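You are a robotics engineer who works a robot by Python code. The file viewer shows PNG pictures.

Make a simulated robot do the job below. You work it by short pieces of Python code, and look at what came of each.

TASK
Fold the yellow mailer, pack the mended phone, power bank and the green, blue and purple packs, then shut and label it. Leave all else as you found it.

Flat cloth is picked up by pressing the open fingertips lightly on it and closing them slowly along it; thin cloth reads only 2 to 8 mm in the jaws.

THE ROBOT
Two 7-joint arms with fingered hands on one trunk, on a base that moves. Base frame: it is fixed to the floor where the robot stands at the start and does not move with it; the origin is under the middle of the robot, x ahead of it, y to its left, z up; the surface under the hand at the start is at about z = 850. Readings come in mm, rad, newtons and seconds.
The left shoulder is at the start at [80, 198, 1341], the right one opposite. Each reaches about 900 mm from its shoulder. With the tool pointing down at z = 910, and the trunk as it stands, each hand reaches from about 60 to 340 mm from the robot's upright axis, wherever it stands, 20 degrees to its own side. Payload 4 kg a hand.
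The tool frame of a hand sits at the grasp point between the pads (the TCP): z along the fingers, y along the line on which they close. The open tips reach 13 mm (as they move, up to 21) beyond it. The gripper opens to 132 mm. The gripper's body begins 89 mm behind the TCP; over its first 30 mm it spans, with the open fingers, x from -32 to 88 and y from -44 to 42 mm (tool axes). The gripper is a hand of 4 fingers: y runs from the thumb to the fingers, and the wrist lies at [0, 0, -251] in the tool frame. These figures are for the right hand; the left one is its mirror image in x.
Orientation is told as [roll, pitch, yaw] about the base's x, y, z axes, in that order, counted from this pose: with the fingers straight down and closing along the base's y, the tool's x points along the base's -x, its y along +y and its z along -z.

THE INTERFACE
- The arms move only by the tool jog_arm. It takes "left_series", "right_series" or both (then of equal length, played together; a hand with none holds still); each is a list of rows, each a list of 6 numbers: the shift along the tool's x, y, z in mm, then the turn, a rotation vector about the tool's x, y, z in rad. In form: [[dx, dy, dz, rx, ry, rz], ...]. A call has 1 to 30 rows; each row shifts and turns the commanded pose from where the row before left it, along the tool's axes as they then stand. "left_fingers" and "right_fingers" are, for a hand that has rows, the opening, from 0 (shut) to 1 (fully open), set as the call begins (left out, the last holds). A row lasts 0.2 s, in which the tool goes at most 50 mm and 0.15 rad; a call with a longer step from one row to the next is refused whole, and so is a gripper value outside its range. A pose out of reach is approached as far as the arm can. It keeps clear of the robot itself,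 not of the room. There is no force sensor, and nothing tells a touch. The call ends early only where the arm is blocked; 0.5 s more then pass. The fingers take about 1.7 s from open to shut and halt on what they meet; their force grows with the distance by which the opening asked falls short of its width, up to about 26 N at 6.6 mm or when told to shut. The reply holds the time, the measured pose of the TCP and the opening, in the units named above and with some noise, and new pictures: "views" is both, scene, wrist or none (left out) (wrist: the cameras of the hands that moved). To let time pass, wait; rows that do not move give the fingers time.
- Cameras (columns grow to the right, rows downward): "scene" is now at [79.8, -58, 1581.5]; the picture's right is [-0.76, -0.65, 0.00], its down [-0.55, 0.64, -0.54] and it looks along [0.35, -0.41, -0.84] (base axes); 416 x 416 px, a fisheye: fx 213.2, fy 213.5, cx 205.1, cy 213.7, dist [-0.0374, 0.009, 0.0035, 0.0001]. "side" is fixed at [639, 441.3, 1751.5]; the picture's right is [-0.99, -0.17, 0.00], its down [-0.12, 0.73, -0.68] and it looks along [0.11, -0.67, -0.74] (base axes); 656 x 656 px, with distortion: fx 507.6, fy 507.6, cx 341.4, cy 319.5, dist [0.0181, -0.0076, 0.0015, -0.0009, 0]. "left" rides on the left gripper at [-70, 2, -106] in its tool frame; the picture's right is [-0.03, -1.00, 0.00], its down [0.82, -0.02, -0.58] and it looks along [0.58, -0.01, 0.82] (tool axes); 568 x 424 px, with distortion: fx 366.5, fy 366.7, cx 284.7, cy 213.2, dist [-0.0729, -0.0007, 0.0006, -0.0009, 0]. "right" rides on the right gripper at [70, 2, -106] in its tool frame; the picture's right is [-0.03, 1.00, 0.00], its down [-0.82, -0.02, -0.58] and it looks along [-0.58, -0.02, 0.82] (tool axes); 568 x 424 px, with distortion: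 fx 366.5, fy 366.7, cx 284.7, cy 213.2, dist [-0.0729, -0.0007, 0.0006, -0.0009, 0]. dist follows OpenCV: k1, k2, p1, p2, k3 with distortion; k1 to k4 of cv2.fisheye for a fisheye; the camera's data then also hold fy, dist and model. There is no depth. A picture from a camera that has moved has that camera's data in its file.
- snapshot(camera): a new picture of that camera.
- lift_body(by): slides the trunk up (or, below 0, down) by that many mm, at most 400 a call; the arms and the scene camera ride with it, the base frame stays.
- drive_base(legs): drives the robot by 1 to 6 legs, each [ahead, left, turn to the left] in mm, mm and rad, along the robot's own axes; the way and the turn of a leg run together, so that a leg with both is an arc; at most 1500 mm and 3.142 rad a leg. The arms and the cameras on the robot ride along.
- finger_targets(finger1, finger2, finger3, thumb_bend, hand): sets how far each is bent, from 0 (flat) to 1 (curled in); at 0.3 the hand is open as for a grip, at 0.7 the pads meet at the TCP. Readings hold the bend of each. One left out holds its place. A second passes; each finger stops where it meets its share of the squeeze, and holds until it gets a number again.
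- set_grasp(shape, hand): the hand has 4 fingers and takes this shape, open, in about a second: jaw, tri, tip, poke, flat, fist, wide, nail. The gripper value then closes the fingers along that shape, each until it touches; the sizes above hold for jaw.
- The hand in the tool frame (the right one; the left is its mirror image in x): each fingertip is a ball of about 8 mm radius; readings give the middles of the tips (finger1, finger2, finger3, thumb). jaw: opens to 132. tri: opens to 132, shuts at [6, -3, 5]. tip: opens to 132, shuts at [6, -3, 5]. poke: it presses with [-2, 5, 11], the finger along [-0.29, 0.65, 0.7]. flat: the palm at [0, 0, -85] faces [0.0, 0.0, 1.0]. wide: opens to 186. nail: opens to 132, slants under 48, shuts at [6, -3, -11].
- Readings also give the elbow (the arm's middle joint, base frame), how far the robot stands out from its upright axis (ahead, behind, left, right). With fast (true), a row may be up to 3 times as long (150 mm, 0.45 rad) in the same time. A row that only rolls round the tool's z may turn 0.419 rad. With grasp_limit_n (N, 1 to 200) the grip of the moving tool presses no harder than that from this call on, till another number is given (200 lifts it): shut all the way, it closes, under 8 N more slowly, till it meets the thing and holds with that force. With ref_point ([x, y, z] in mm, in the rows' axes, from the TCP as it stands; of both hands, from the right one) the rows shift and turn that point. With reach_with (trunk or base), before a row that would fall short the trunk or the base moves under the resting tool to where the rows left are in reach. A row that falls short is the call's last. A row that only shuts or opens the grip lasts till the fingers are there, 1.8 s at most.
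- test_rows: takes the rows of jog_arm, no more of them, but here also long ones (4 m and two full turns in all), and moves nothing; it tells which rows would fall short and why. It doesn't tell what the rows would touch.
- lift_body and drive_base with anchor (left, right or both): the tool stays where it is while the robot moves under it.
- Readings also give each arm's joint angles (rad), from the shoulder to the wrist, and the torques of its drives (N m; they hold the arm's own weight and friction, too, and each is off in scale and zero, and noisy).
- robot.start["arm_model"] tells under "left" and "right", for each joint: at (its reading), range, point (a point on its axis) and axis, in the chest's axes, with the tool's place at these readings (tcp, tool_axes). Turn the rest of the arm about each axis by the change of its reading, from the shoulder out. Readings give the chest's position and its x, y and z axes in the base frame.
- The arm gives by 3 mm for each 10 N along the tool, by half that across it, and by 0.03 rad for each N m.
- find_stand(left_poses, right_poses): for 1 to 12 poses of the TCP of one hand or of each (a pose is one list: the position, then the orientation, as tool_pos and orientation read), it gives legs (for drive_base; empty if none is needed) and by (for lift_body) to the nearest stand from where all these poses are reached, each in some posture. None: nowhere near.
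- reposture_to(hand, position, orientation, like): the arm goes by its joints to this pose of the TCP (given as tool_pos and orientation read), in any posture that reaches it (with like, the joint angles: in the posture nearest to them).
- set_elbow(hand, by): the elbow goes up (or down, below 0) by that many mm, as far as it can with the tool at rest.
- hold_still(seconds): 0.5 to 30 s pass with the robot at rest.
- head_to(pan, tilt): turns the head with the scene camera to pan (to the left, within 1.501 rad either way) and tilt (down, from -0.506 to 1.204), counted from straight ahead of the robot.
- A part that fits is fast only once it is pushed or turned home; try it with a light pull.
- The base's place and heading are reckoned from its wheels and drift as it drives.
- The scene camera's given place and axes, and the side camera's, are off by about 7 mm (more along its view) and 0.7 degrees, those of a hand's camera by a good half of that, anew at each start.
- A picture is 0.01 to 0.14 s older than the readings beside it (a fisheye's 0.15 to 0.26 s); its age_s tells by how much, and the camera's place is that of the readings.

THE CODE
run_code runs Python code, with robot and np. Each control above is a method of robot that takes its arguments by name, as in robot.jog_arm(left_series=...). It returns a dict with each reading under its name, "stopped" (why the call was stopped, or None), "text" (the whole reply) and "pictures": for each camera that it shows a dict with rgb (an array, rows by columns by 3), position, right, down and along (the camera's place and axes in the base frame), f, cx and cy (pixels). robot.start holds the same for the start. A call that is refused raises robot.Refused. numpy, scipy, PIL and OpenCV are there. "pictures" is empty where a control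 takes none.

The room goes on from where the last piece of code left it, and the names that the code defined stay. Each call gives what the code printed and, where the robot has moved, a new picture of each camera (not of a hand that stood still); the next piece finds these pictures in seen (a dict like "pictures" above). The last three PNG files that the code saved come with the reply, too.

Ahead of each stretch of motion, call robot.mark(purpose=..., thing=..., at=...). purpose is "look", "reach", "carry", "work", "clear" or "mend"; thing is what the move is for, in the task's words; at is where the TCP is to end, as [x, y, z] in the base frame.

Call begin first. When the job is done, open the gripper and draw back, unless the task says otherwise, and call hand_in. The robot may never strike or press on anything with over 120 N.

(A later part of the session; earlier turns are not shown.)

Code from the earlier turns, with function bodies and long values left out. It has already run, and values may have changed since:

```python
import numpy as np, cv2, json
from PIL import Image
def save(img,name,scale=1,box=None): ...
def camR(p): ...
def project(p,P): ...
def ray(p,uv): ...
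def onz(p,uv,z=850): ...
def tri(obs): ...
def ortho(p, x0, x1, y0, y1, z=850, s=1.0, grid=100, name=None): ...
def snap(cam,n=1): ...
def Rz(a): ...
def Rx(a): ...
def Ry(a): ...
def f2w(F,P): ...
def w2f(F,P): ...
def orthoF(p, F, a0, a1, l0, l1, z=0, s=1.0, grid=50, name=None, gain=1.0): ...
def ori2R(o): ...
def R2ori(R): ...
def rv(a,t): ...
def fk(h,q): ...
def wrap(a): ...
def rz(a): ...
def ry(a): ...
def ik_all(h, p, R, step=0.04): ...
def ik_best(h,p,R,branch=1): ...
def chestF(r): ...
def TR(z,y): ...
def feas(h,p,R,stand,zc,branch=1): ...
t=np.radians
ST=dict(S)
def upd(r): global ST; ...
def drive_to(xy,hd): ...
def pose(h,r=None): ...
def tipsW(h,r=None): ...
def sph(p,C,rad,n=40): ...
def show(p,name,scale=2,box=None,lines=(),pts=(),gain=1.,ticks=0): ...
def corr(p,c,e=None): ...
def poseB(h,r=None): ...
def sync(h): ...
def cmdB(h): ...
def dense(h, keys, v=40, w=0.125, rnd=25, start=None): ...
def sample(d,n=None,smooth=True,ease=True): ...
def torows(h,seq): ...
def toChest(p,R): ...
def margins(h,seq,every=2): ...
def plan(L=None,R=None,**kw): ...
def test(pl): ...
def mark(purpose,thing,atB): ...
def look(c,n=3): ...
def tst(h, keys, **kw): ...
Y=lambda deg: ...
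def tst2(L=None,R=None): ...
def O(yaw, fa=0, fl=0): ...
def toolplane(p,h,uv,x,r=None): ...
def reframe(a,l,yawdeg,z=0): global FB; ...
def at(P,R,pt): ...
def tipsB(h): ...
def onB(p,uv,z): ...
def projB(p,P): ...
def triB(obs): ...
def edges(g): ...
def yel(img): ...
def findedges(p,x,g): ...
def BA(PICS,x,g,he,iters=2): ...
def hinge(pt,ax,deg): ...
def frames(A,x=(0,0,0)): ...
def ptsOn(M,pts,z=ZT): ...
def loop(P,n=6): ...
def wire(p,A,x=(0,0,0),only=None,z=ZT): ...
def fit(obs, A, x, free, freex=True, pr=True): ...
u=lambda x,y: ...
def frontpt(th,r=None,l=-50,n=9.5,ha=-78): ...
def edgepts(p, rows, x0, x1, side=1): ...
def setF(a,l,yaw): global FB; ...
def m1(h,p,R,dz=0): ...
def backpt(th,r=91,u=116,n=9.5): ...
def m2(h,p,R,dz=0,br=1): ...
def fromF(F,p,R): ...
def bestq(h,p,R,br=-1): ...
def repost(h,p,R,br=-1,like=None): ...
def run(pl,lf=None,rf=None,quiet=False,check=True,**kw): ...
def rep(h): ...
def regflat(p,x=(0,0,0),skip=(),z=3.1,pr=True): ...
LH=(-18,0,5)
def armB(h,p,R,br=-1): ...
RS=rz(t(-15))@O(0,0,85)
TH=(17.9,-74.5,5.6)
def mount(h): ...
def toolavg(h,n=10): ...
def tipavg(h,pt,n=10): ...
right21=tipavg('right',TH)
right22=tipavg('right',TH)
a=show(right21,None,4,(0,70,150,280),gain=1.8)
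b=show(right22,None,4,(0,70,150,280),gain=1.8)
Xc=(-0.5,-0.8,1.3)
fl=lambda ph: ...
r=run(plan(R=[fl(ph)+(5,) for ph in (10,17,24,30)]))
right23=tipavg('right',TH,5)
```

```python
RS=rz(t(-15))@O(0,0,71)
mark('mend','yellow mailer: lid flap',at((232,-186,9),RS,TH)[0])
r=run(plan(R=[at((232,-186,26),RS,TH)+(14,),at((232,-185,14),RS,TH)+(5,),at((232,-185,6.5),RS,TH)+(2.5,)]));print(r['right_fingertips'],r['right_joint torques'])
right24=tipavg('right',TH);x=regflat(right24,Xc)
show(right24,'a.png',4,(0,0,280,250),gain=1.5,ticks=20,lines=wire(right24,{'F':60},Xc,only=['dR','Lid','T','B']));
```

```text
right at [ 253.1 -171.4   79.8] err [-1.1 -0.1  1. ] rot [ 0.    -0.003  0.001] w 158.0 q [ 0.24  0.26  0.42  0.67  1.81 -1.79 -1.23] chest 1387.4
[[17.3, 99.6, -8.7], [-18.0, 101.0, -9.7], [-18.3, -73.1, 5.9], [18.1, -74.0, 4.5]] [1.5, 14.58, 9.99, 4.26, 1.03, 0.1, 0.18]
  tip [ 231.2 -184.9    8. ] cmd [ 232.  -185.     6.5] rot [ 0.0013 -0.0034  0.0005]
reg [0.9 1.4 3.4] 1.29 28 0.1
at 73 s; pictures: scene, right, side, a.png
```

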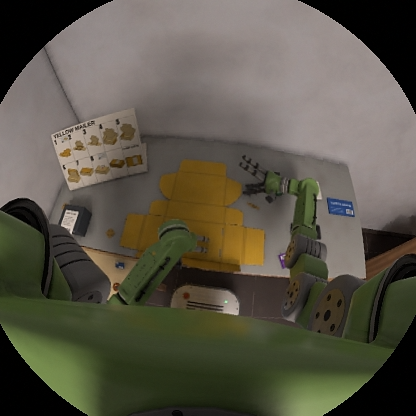

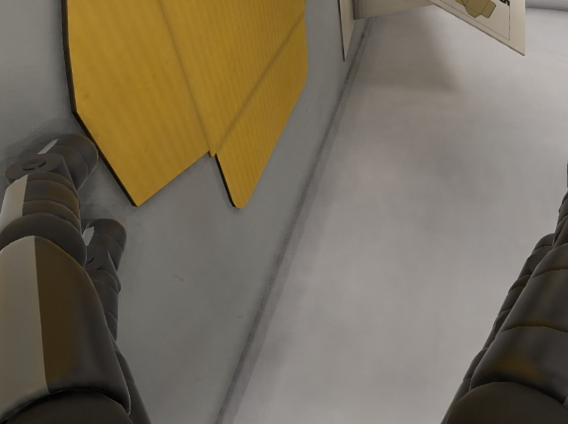

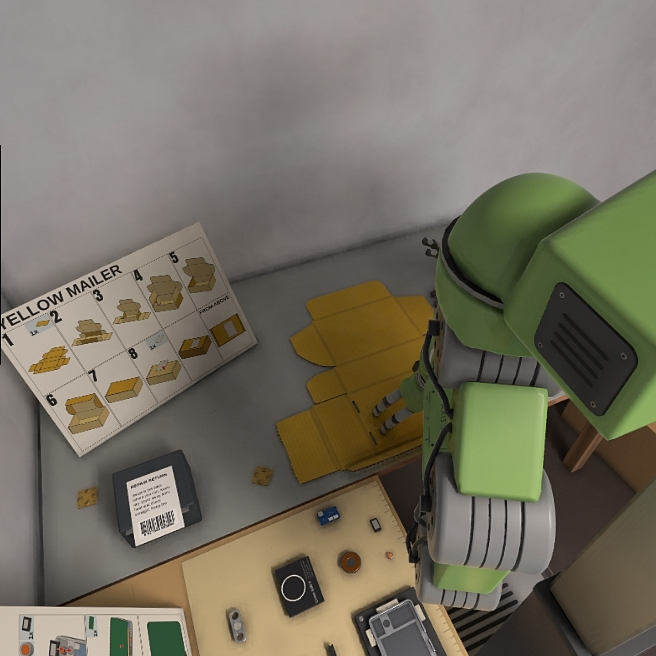

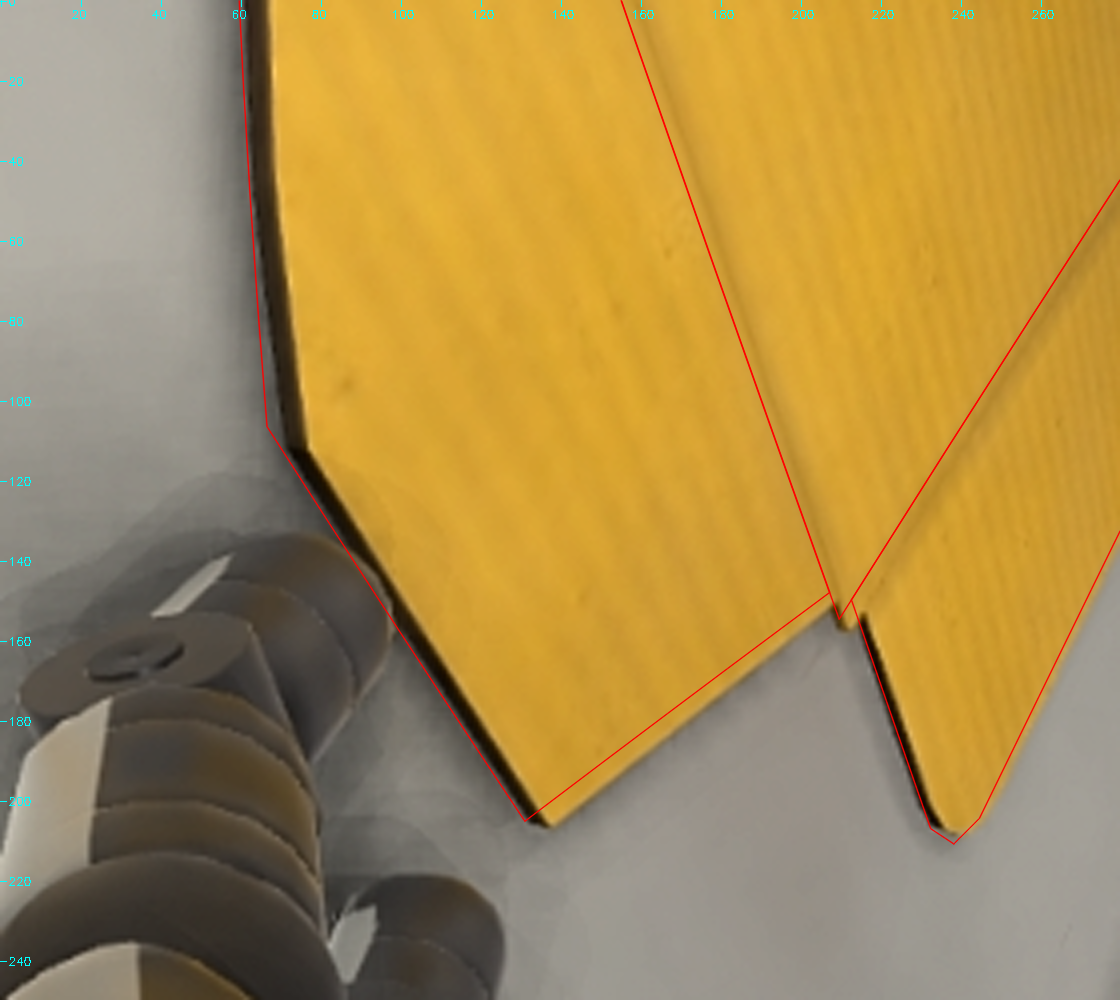

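```python
Xc=(0.5,1,1.3)
mark('work','yellow mailer: lid flap',at((232,-172,6),RS,TH)[0])
r=run(plan(R=[at((232.3,-179,5.5),RS,TH)+(3,),at((232.5,-171.5,5.5),RS,TH)+(2.5,)]));print(r['right_fingertips'],r['right_joint torques'])
right25=tipavg('right',TH);regflat(right25,Xc);
r=run(plan(R=[at((232.5,-170.5,12),RS,TH)+(3,),at((232.5,-168,21),RS,TH)+(3,)]));print(r['right_fingertips'],r['right_joint torques'])
right26=tipavg('right',TH);
a=show(right25,None,4,(0,70,150,280),gain=1.8);b=show(right26,None,4,(0,70,150,280),gain=1.8);Image.fromarray(np.hstack([a,b])).save('a.png')
```

```text
right at [ 255.6 -159.1   78.8] err [ 0.9 -1.3  1. ] rot [-0.01  -0.002 -0.001] w 157.9 q [ 0.21  0.25  0.42  0.69  1.79 -1.76 -1.22] chest 1387.4
[[17.3, 99.6, -8.7], [-18.0, 101.0, -9.7], [-17.6, -73.4, 5.4], [17.2, -72.7, 5.1]] [-2.07, 11.16, 8.4, 3.33, 0.68, -0.04, 0.26]
  tip [ 231.9 -176.1    6.8] cmd [ 232.5 -171.5    5.5] rot [-0.0098 -0.0033  0.0004]
reg [-0.2 -0.5  2.6] 1.58 28 0.13
right at [ 253.3 -153.2   93.8] err [-1.4  1.1  0.5] rot [ 0.001 -0.003 -0.002] w 158.6 q [ 0.2   0.2   0.47  0.73  1.8  -1.77 -1.17] chest 1387.0
[[17.3, 99.6, -8.7], [-18.0, 101.0, -9.7], [-18.1, -73.0, 4.9], [18.2, -73.1, 4.4]] [1.02, 14.53, 10.5, 4.56, 1.32, 0.21, 0.04]
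  tip [ 231.5 -169.3   20.8] cmd [ 232.5 -168.    21. ] rot [ 0.0006 -0.0025  0.0004]
at 77 s; pictures: scene, right, side, a.png
```

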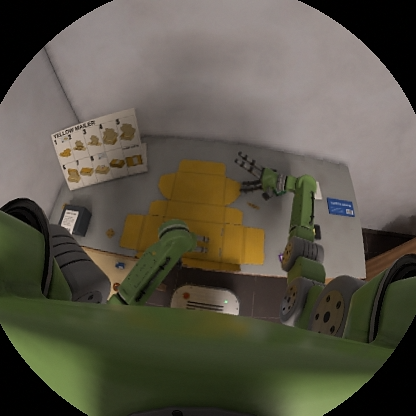

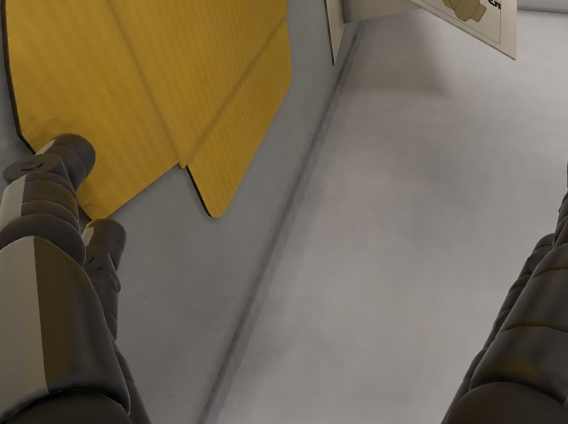

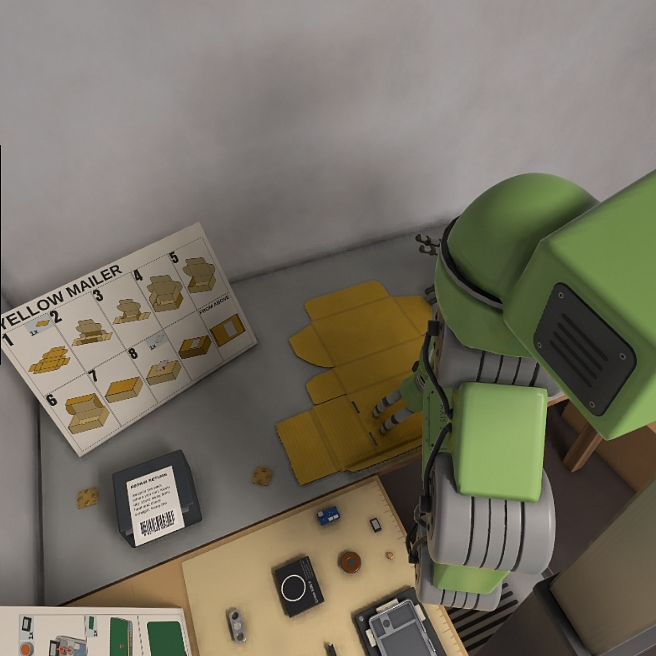

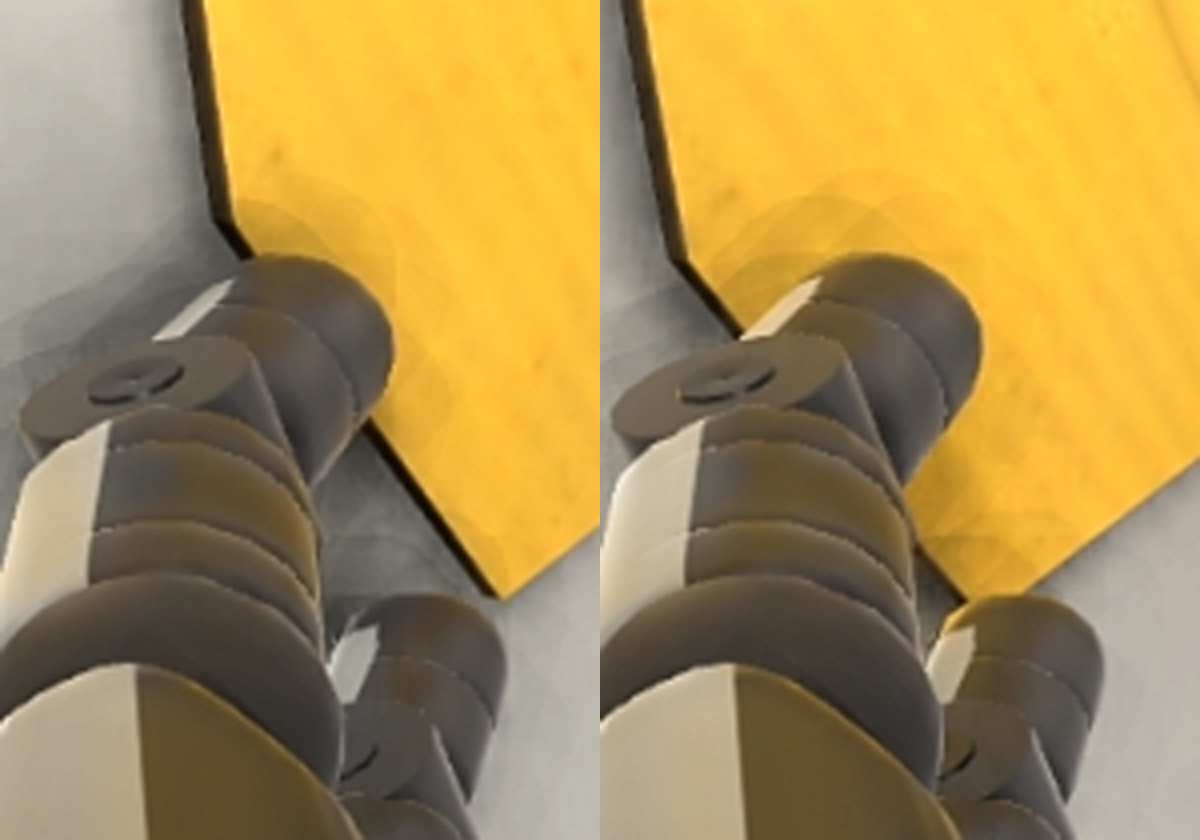

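```python
reframe(0,0,1.55)
RN=lambda d:O(0,0,13+d);NT=(0,-29.7,-11)
mark('mend','yellow mailer: lid flap',at((243,-190,8),RN(0),NT)[0])
upd(robot.set_grasp(shape='nail',hand='right'))
k=[at((238,-192,50),rz(t(-8))@O(0,0,45),(0,-50,-5)),at((243,-192,28),RN(0),NT),at((243,-191,13),RN(0),NT)+(7,),at((243,-190,6),RN(0),NT)+(3,)]
r=run(plan(R=k),rf=0.33);print(r['right_fingertips'],r['right_joint torques'])
right27=tipavg('right',NT);regflat(right27);
show(right27,'a.png',2,gain=1.5,lines=wire(right27,{'F':60},only=['dR','Lid','T','B']));
```

```text
right at [ 241.9 -157.6    3.1] err [-1.1  1.   1.1] rot [ 0.002 -0.001  0.002] w 42.7 q [-0.16  0.37  0.47  0.71  0.8  -1.83 -0.88] chest 1387.0
[[18.6, 29.3, -11.1], [-18.0, 30.2, -10.0], [-18.1, -28.8, -10.8], [18.4, -30.4, -11.1]] [-0.01, 14.49, 10.42, 4.46, 0.3, 0.05, 0.07]
  tip [ 240.7 -191.2    6.5] cmd [ 243. -190.    6.] rot [ 0.0019 -0.0009  0.0001]
reg [-2.4  1.4  2.8] 0.05 10 0.1
at 81 s; pictures: scene, right, side, a.png
```

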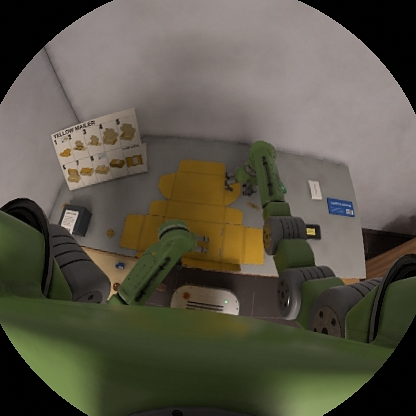

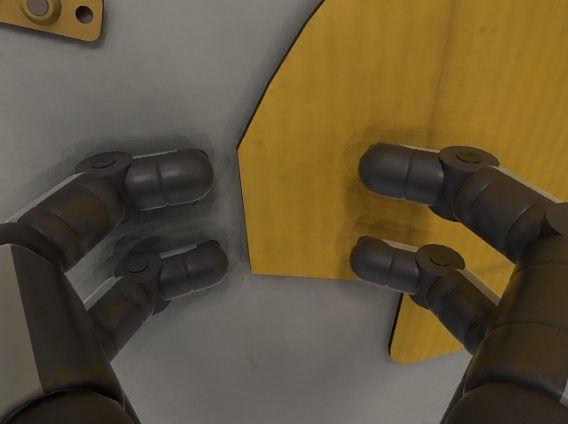

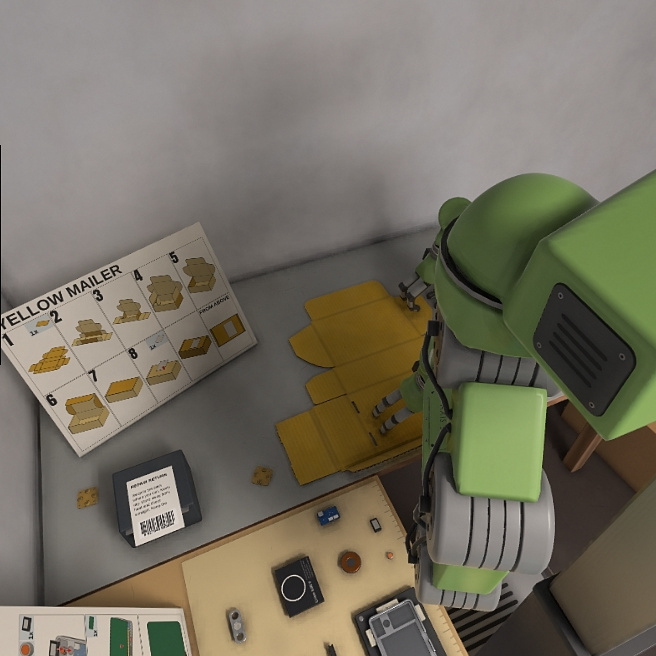

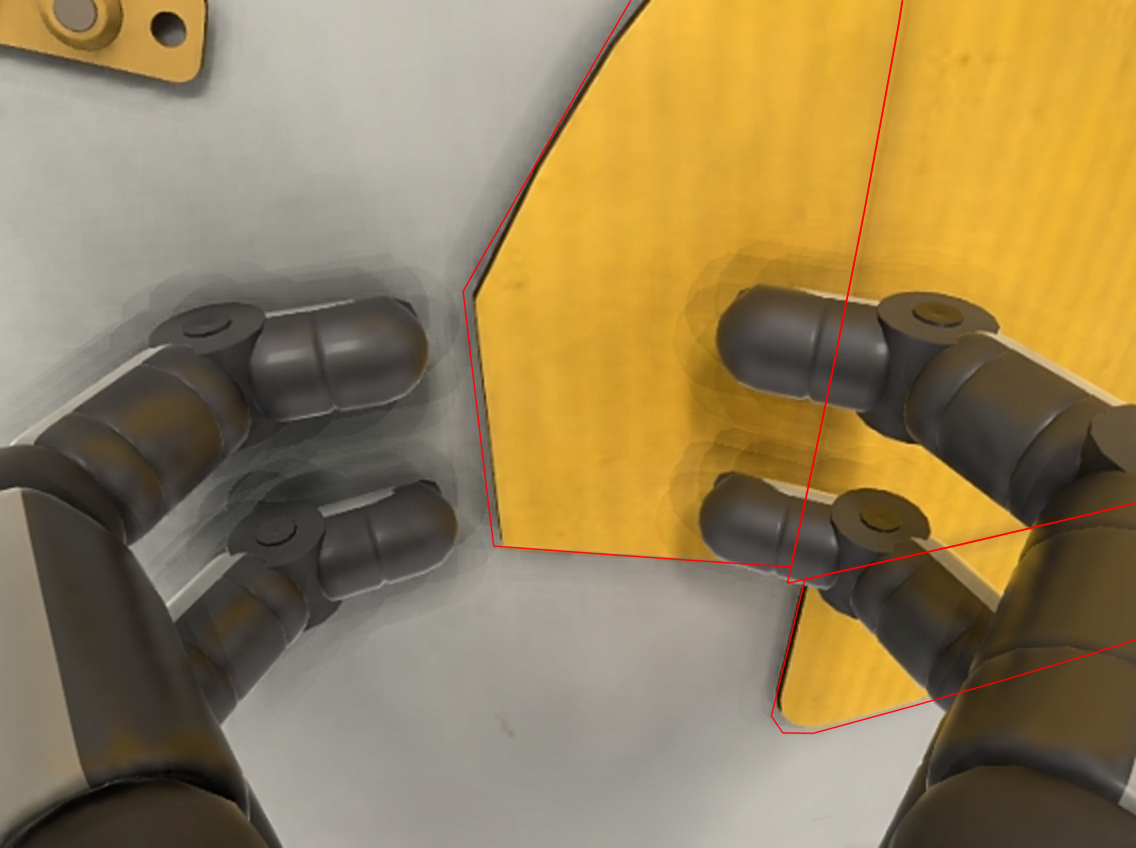

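```python
print(onB(right27,[(237.5,148),(251,273)],2.6).round(1),onB(right27,[(237.5,148),(251,273)],0).round(1))
r=run(plan(R=[at((243,-185,6),RN(0),NT)+(4,),at((243,-184,4),RN(0),NT)+(2,)]));print(r['right_fingertips'],r['right_joint torques'])
right28=tipavg('right',NT)
r=run(plan(R=[at((243,-173,4.3),RN(0),NT)+(2.5,)]));print(r['right_fingertips'],r['right_joint torques'])
right29=tipavg('right',NT)
a=show(right28,None,4,(130,110,280,300),gain=1.8,ticks=20);b=show(right29,None,4,(130,110,280,300),gain=1.8,ticks=20);Image.fromarray(np.hstack([a,b])).save('a.png')
```

```text
[[ 218.4 -174.5    2.6]
 [ 272.1 -174.6    2.6]] [[ 219.6 -174.3    0. ]
 [ 274.6 -174.4    0. ]]
right at [ 243.  -152.     3.6] err [0.  0.6 3.6] rot [-0.006 -0.004 -0.   ] w 43.4 q [-0.17  0.38  0.46  0.7   0.79 -1.82 -0.87] chest 1386.1
[[18.6, 29.3, -11.1], [-18.0, 30.2, -10.0], [-17.4, -30.2, -11.6], [18.4, -30.4, -11.1]] [-0.64, 14.17, 8.69, 3.21, 0.81, 0.49, 0.13]
  tip [ 242.7 -185.3    7.7] cmd [ 243. -184.    4.] rot [-0.0062 -0.0027 -0.0006]
right at [ 243.6 -143.6    3.8] err [ 0.6 -2.   3.5] rot [-0.01  -0.004  0.003] w 43.0 q [-0.19  0.38  0.46  0.69  0.78 -1.81 -0.86] chest 1386.1
[[17.9, 27.7, -11.1], [-17.4, 27.7, -10.6], [-17.3, -28.8, -11.1], [19.1, -31.5, -10.8]] [-2.23, 14.03, 9.12, 3.17, 1.48, 0.44, 0.09]
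  tip [ 241.8 -175.4    6.4] cmd [ 243.  -173.     4.3] rot [-0.0067 -0.0011  0.0022]
at 84 s; pictures: scene, right, side, a.png
```

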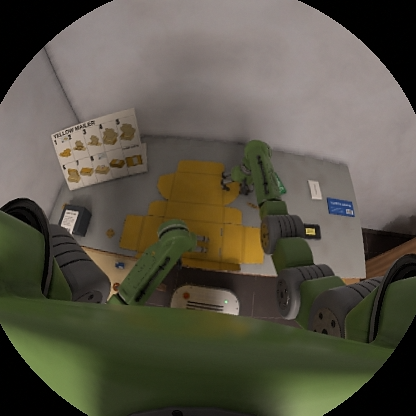

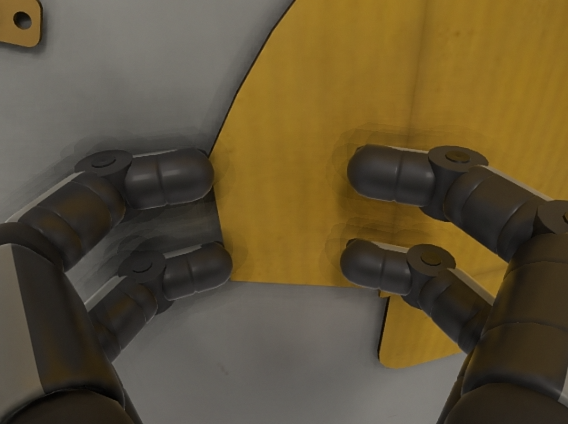

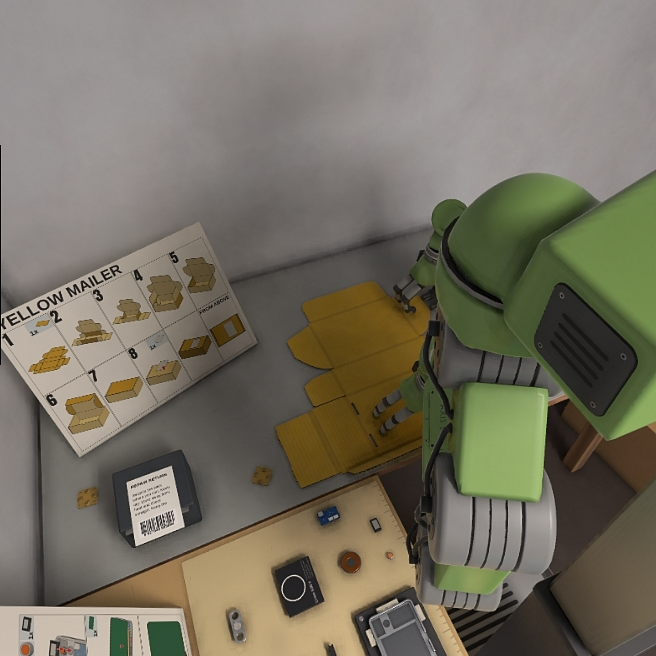

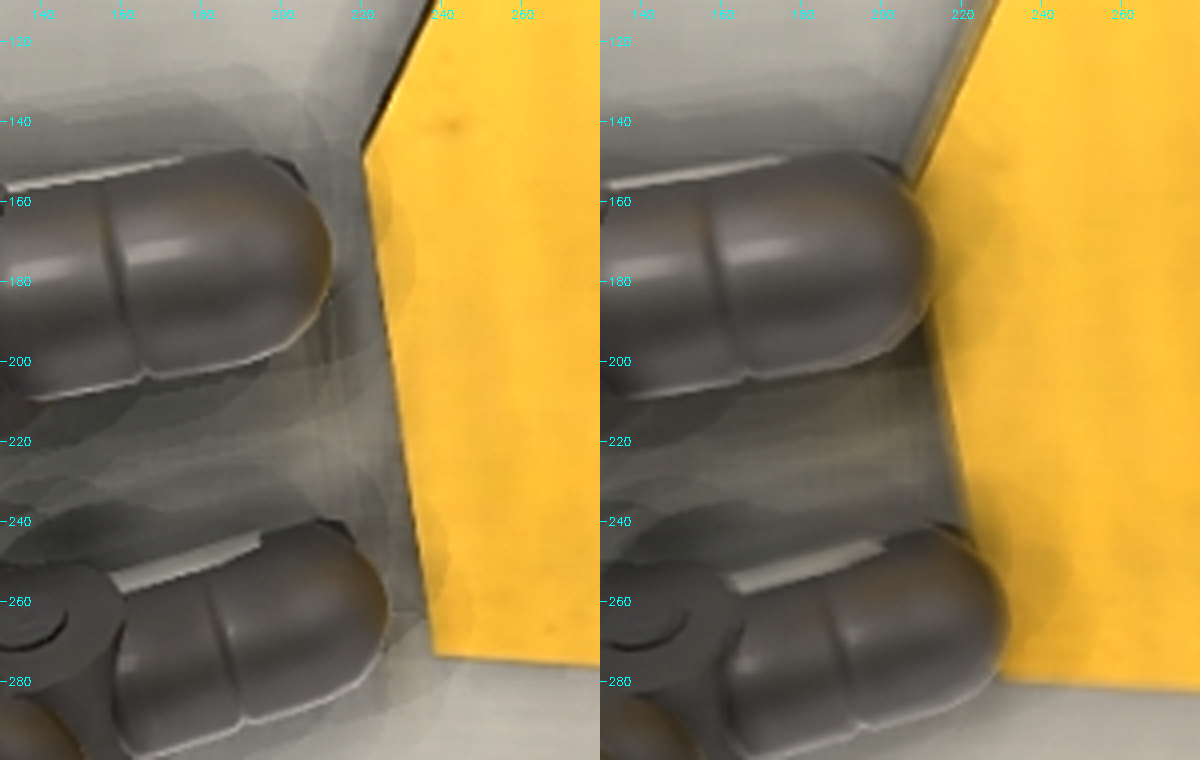

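```python
def rollpt(ph,d,pre,u0=103,R=67,a=243,dz=0):
    c=t(45+d);ph=t(ph)
    return at((a,-(u0+(R-pre)*np.cos(ph)+8*np.sin(c)),2.6+(R-pre)*np.sin(ph)+8*np.cos(c)+dz),RN(d),NT)
k=[rollpt(0,4,3.2,dz=-1.5)+(3,),rollpt(3,13,3.5)+(4,),rollpt(7,24,4)+(6,),rollpt(13,33,4.5)+(8,),rollpt(22,37,5.5)+(9,),rollpt(35,37,6.5)+(10,),rollpt(48,37,7.5)+(10,),rollpt(60,37,8.5)+(10,)]
pl=plan(R=k,w=0.13);print(len(pl['right']))
mark('work','yellow mailer: lid flap',pl['right'][-1][0])
r=run(pl);print(r['right_fingertips'],r['right_joint torques'])
right30=tipavg('right',NT,4);left30=look('left');regflat(left30,(0,0,1))
show(right30,'a.png',1.5,gain=1.5,lines=wire(right30,{'F':60,'dR':60},(0,0,1),only=['dR','Lid','T','B']));
```

```text
14
right at [ 243.4 -110.4   69.1] err [ 0.4  2.3 -1. ] rot [-0.002  0.001 -0.001] w 43.0 q [ 0.01  0.36  0.48  0.63  1.47 -1.88 -1.07] chest 1387.3
[[17.8, 29.9, -11.1], [-17.6, 30.5, -11.1], [-17.3, -28.8, -11.1], [18.8, -29.8, -11.4]] [0.93, 16.31, 11.58, 5.08, 1.1, 0.19, 0.08]
  tip [ 242.4 -140.    54.4] cmd [ 243.  -140.2   54.4] rot [-0.0014  0.0007  0.0002]
reg [-1.9  5.7  3.4] 1.12 27 0.1
at 87 s; pictures: scene, right, side, a.png
```

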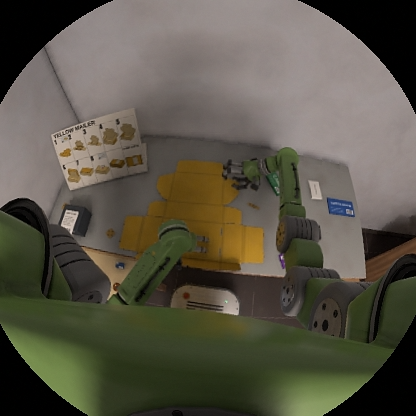

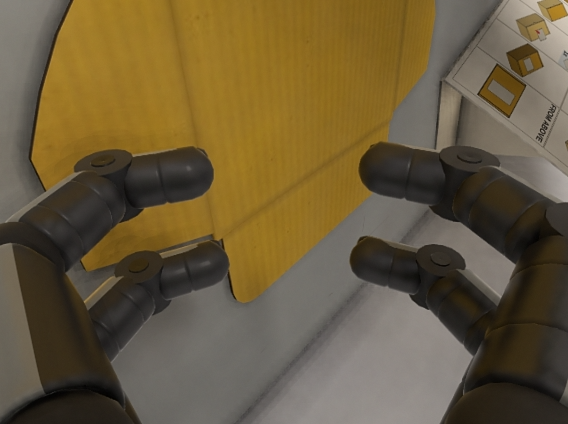

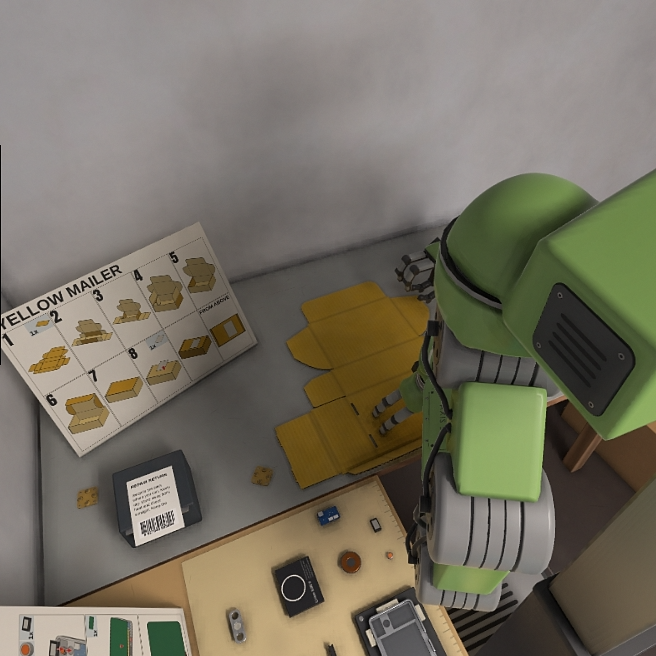

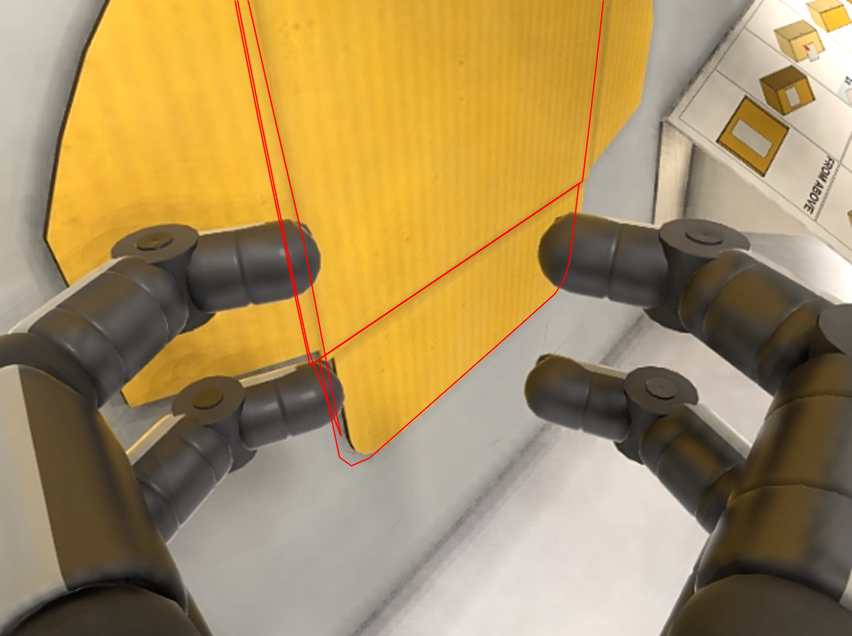

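```python
rep('left');print(ST['left_fingertips'],ST['left_joint torques']);tipavg('left',LH)
obs=[(right30,'dR',(217,-176.4),(31,159)),(right30,'dR',(271,-176.4),(86,270)),(right30,'Lid',((160,-109),(290,-109)),(165,20)),(right30,'Lid',((160,-109),(290,-109)),(190,130)),(right30,'Lid',((300.5,-100),(300.5,100)),(250,217)),(right30,'Lid',((300.5,-100),(300.5,100)),(360,143)),(right30,'T',((310,-104.4),(350,-104.4)),(229,270)),(right30,'Lid',((160,109),(290,109)),(404,30))]
A,X=fit(obs,{'F':60,'dR':5},(-2,4,1.1),['dR'])
show(right30,'a.png',3,(0,0,300,320),gain=1.5,ticks=20,lines=wire(right30,A,X,only=['dR','Lid','T','B']));
```

```text
left at [-22.9  16.8  20.8] err [-1.4  1.2  4.3] rot [0.    0.001 0.002] w 131.2 q [-0.49 -0.82  0.65  1.89  0.44 -1.81 -0.51] chest 1387.3
[[-18.1, 73.7, 4.7], [18.0, 74.0, 5.0], [18.2, -74.0, 4.6], [-17.6, -74.1, 5.9]] [-2.31, -0.54, 5.45, 4.2, 0.42, 0.29, -0.14]
  tip [-36.9  16.4  10.1] cmd [-37.6  16.    7. ] rot [-0.0003  0.0016  0.0016]
x [1.3 1.9 1.9] {'dR': -0.6} res [-2.1  0.8 -0.2  1.7  4.5  2.2  0.   2.6 -0.8 -2.4]
at 87 s; pictures: a.png
```

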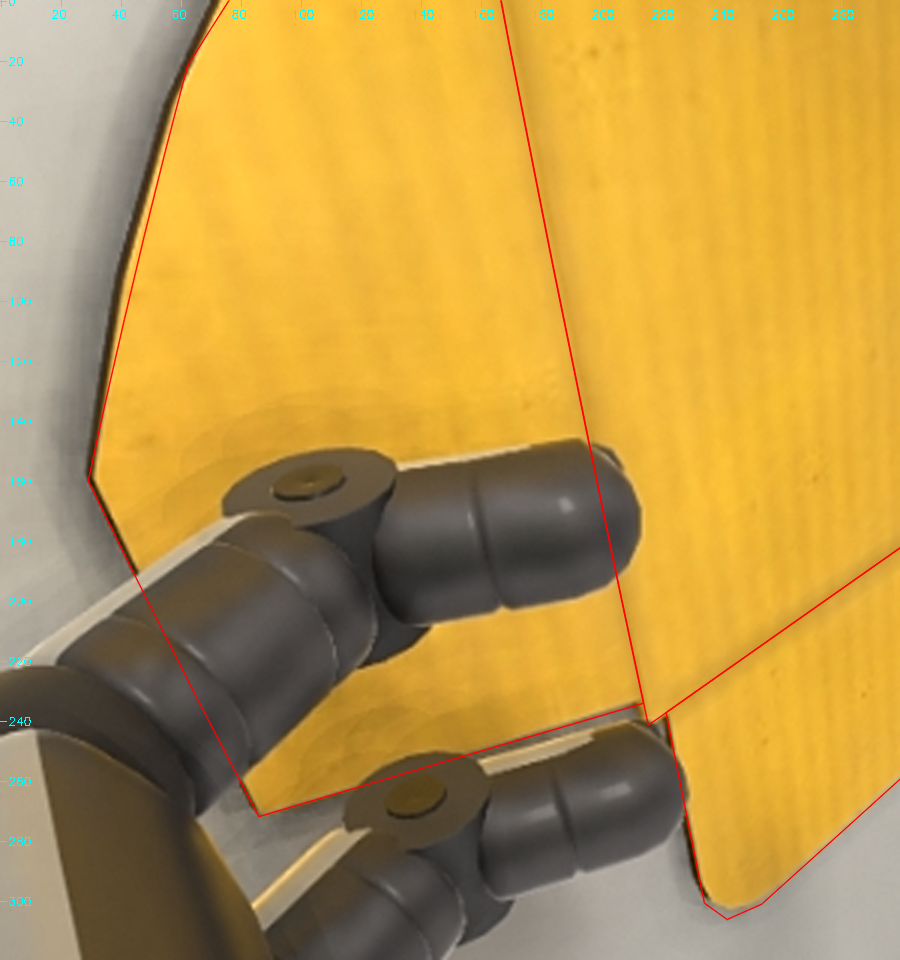

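```python
right30=look('right',6)
x=regflat(right30,(-2,4,1.1),skip=[lambda q:q[0]>200 and q[1]<-170],z=2.6)
X=(x[0],x[1],np.degrees(x[3]))
A,_=fit(obs[:2],{'F':60,'dR':5},X,['dR'],False)
show(right30,'a.png',2,gain=1.5,ticks=20,lines=wire(right30,A,X,only=['dR','Lid','T','B','dL'],z=x[2]));
sd=look('side',6);show(sd,'b.png',8,(350,265,450,345),gain=1.7);
```

```text
reg [-3.   2.5  5. ] 1.54 24 0.11
x [-3.   2.5  1.5] {'dR': 6.0} res [-0.7 -7.1  3.   1.5]
at 87 s; pictures: a.png, b.png
```

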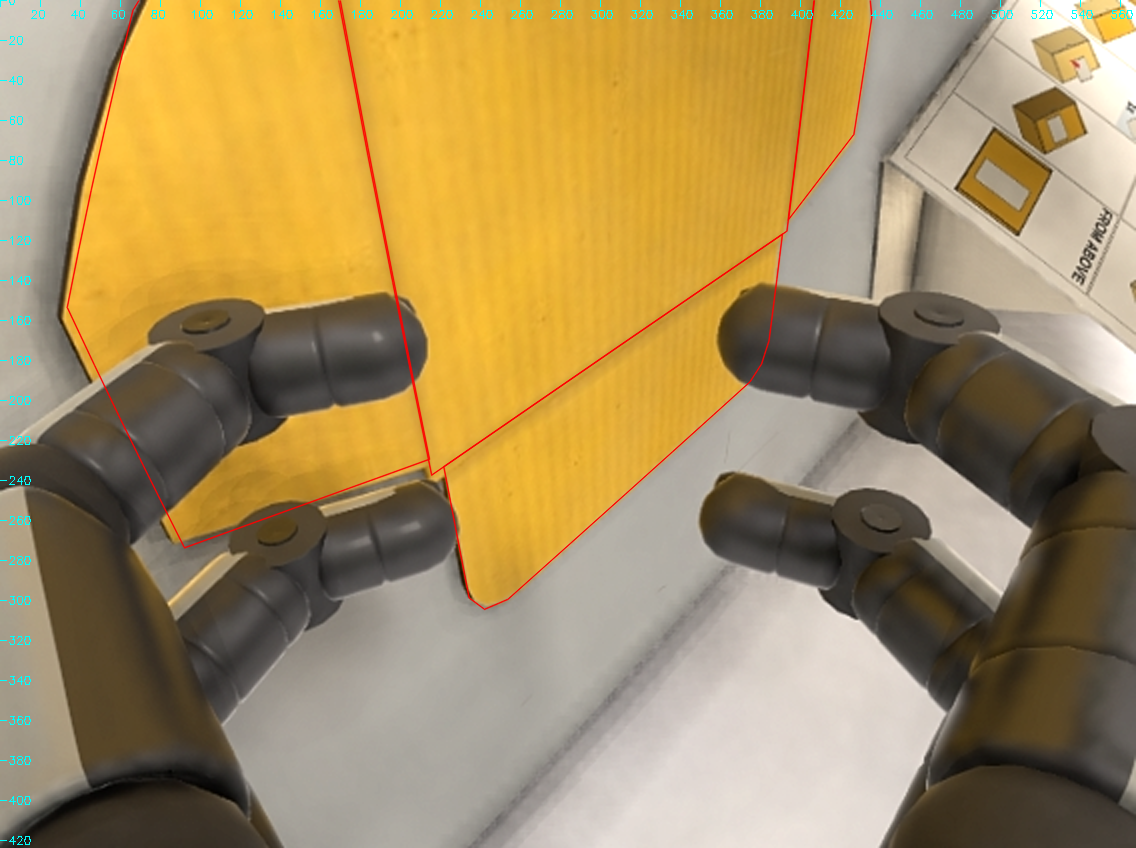

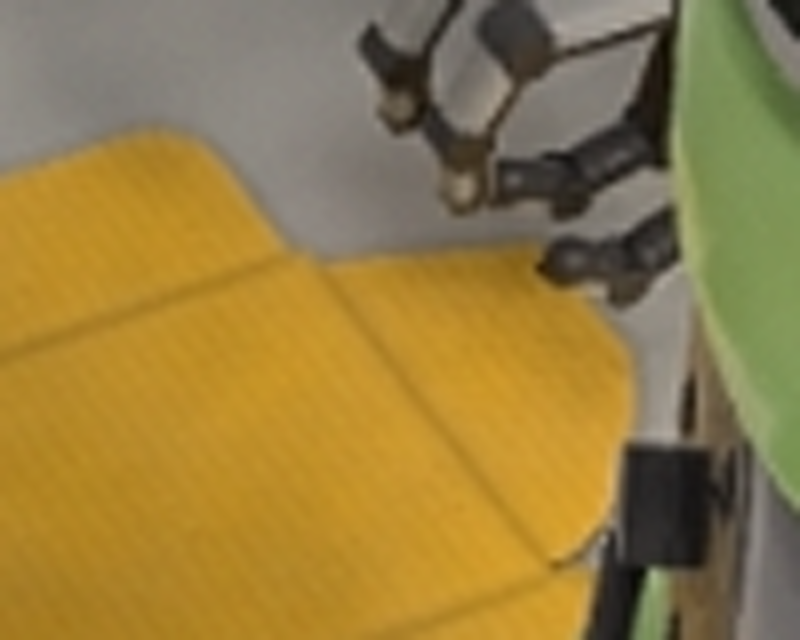

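```python
reframe(-1.5,3.5,1.4)
RN=lambda d:O(0,0,9+d)
pL,RLc=cmdB('left')
mark('mend','yellow mailer: lid flap',at((244,-190,8),RN(0),NT)[0])
k=[at((244,-180,45),RN(22),NT),at((244,-192,22),RN(0),NT),at((244,-191,8),RN(0),NT)+(5,)]
r=run(plan(L=[(pL+[0,0,-4],RLc)],R=k));print(r['left_fingertips'],r['left_joint torques'],r['right_fingertips'],r['right_joint torques'])
right31=tipavg('right',NT)
print(tst2(R=[at((244,-178,8),RN(0),NT),at((244,-176,22),RN(45),NT),at((244,-172,35),RN(50),NT),at((244,-140,58),RN(50),NT)]))
show(right31,'a.png',4,(130,0,430,300),gain=1.7,ticks=20,lines=wire(right31,{'F':60},only=['dR','Lid','T','B']));
```

```text
left at [-19.5  13.   19.7] err [0.1 0.5 7.2] rot [-0.002  0.006  0.004] w 130.8 q [-0.49 -0.81  0.66  1.88  0.45 -1.82 -0.51] chest 1387.6
right at [ 245.6 -159.1    1.5] err [ 1.6  0.8 -0.3] rot [-0.003 -0.005  0.   ] w 43.0 q [-0.21  0.42  0.45  0.66  0.72 -1.81 -0.87] chest 1387.6
[[-18.1, 73.7, 4.7], [18.0, 74.0, 5.0], [18.2, -74.0, 4.6], [-17.6, -75.0, 5.4]] [-1.95, -0.77, 3.76, 2.97, 0.74, 0.49, -0.19] [[17.8, 29.9, -11.1], [-17.6, 30.5, -11.1], [-17.3, -28.8, -11.1], [18.8, -29.8, -11.4]] [0.94, 16.57, 11.62, 4.45, 0.33, 0.06, 0.02]
  tip [ 244.4 -191.9    7.5] cmd [ 244. -191.    8.] rot [-0.0028 -0.0021  0.0024]
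every row is in reach
at 91 s; pictures: scene, right, side, a.png
```

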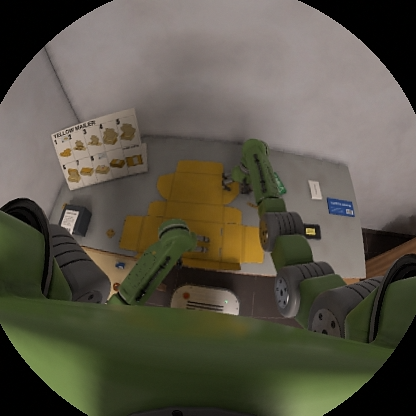

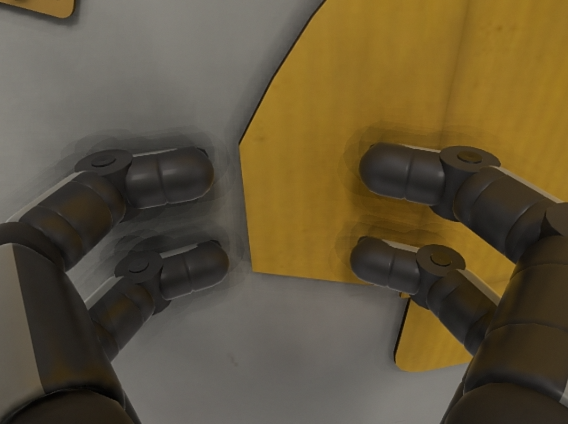

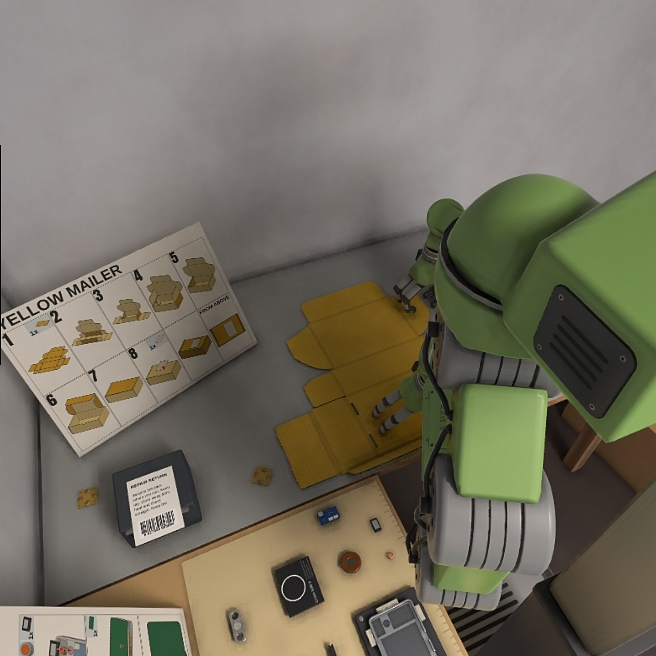

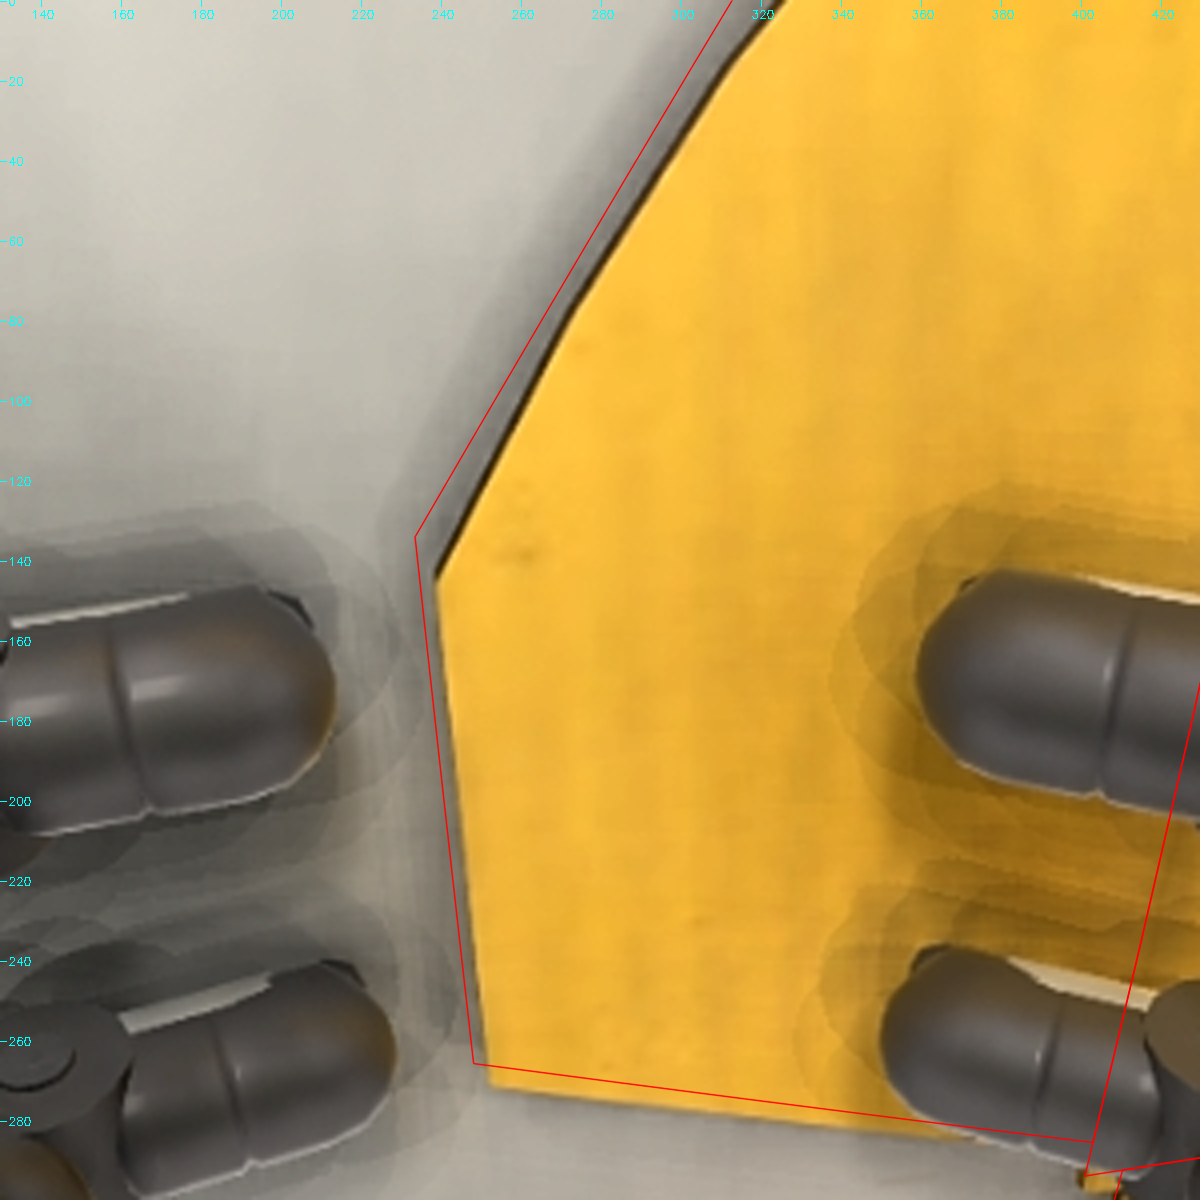

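```python
def rollpt(ph,d,pre,u0=107.6,R=67.4,a=244.5,dz=0,c0=65):
    c=t(c0+d);ph=t(ph)
    return at((a,-(u0+(R-pre)*np.cos(ph)+8*np.sin(c)),1.6+(R-pre)*np.sin(ph)+8*np.cos(c)+dz),RN(d),NT)
k=[at((244.5,-184,7),RN(0),NT)+(4,),rollpt(2,0,4.5,dz=-0.3)+(3,),rollpt(4.5,9,5.5)+(4,),rollpt(9.5,19,6.8)+(6,),rollpt(16.5,30,8.5)+(8,),rollpt(24,41,10.5)+(8,),rollpt(32,49,12.5,dz=1)+(9,),rollpt(45,49,15,dz=2)+(10,)]
pl=plan(R=k,w=0.13);print(len(pl['right']))
mark('work','yellow mailer: lid flap',pl['right'][-1][0])
r=run(pl);print(r['right_fingertips'],r['right_joint torques'])
right32=tipavg('right',NT,4);left32=look('left');regflat(left32,(0,0,0))
show(right32,'a.png',1.5,gain=1.5,lines=wire(right32,{'F':60,'dR':50},(0,1,0.3),only=['dR','Lid','T','B']));
```

```text
15
right at [ 244.  -127.1   56.1] err [-0.5 -0.2 -0.7] rot [-0.005 -0.006  0.002] w 42.6 q [ 0.07  0.55  0.29  0.46  1.58 -1.85 -1.29] chest 1385.7
[[17.8, 29.9, -11.1], [-17.6, 30.5, -11.1], [-17.5, -30.6, -11.1], [18.5, -30.2, -11.7]] [0.68, 17.76, 10.5, 3.93, 1.12, 0.18, 0.05]
  tip [ 244.  -154.2   34.9] cmd [ 244.5 -152.    37.4] rot [-0.006  -0.0023  0.0019]
reg [ 1.1 -1.4  3.2] 1.27 27 0.08
at 94 s; pictures: scene, right, side, a.png
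```

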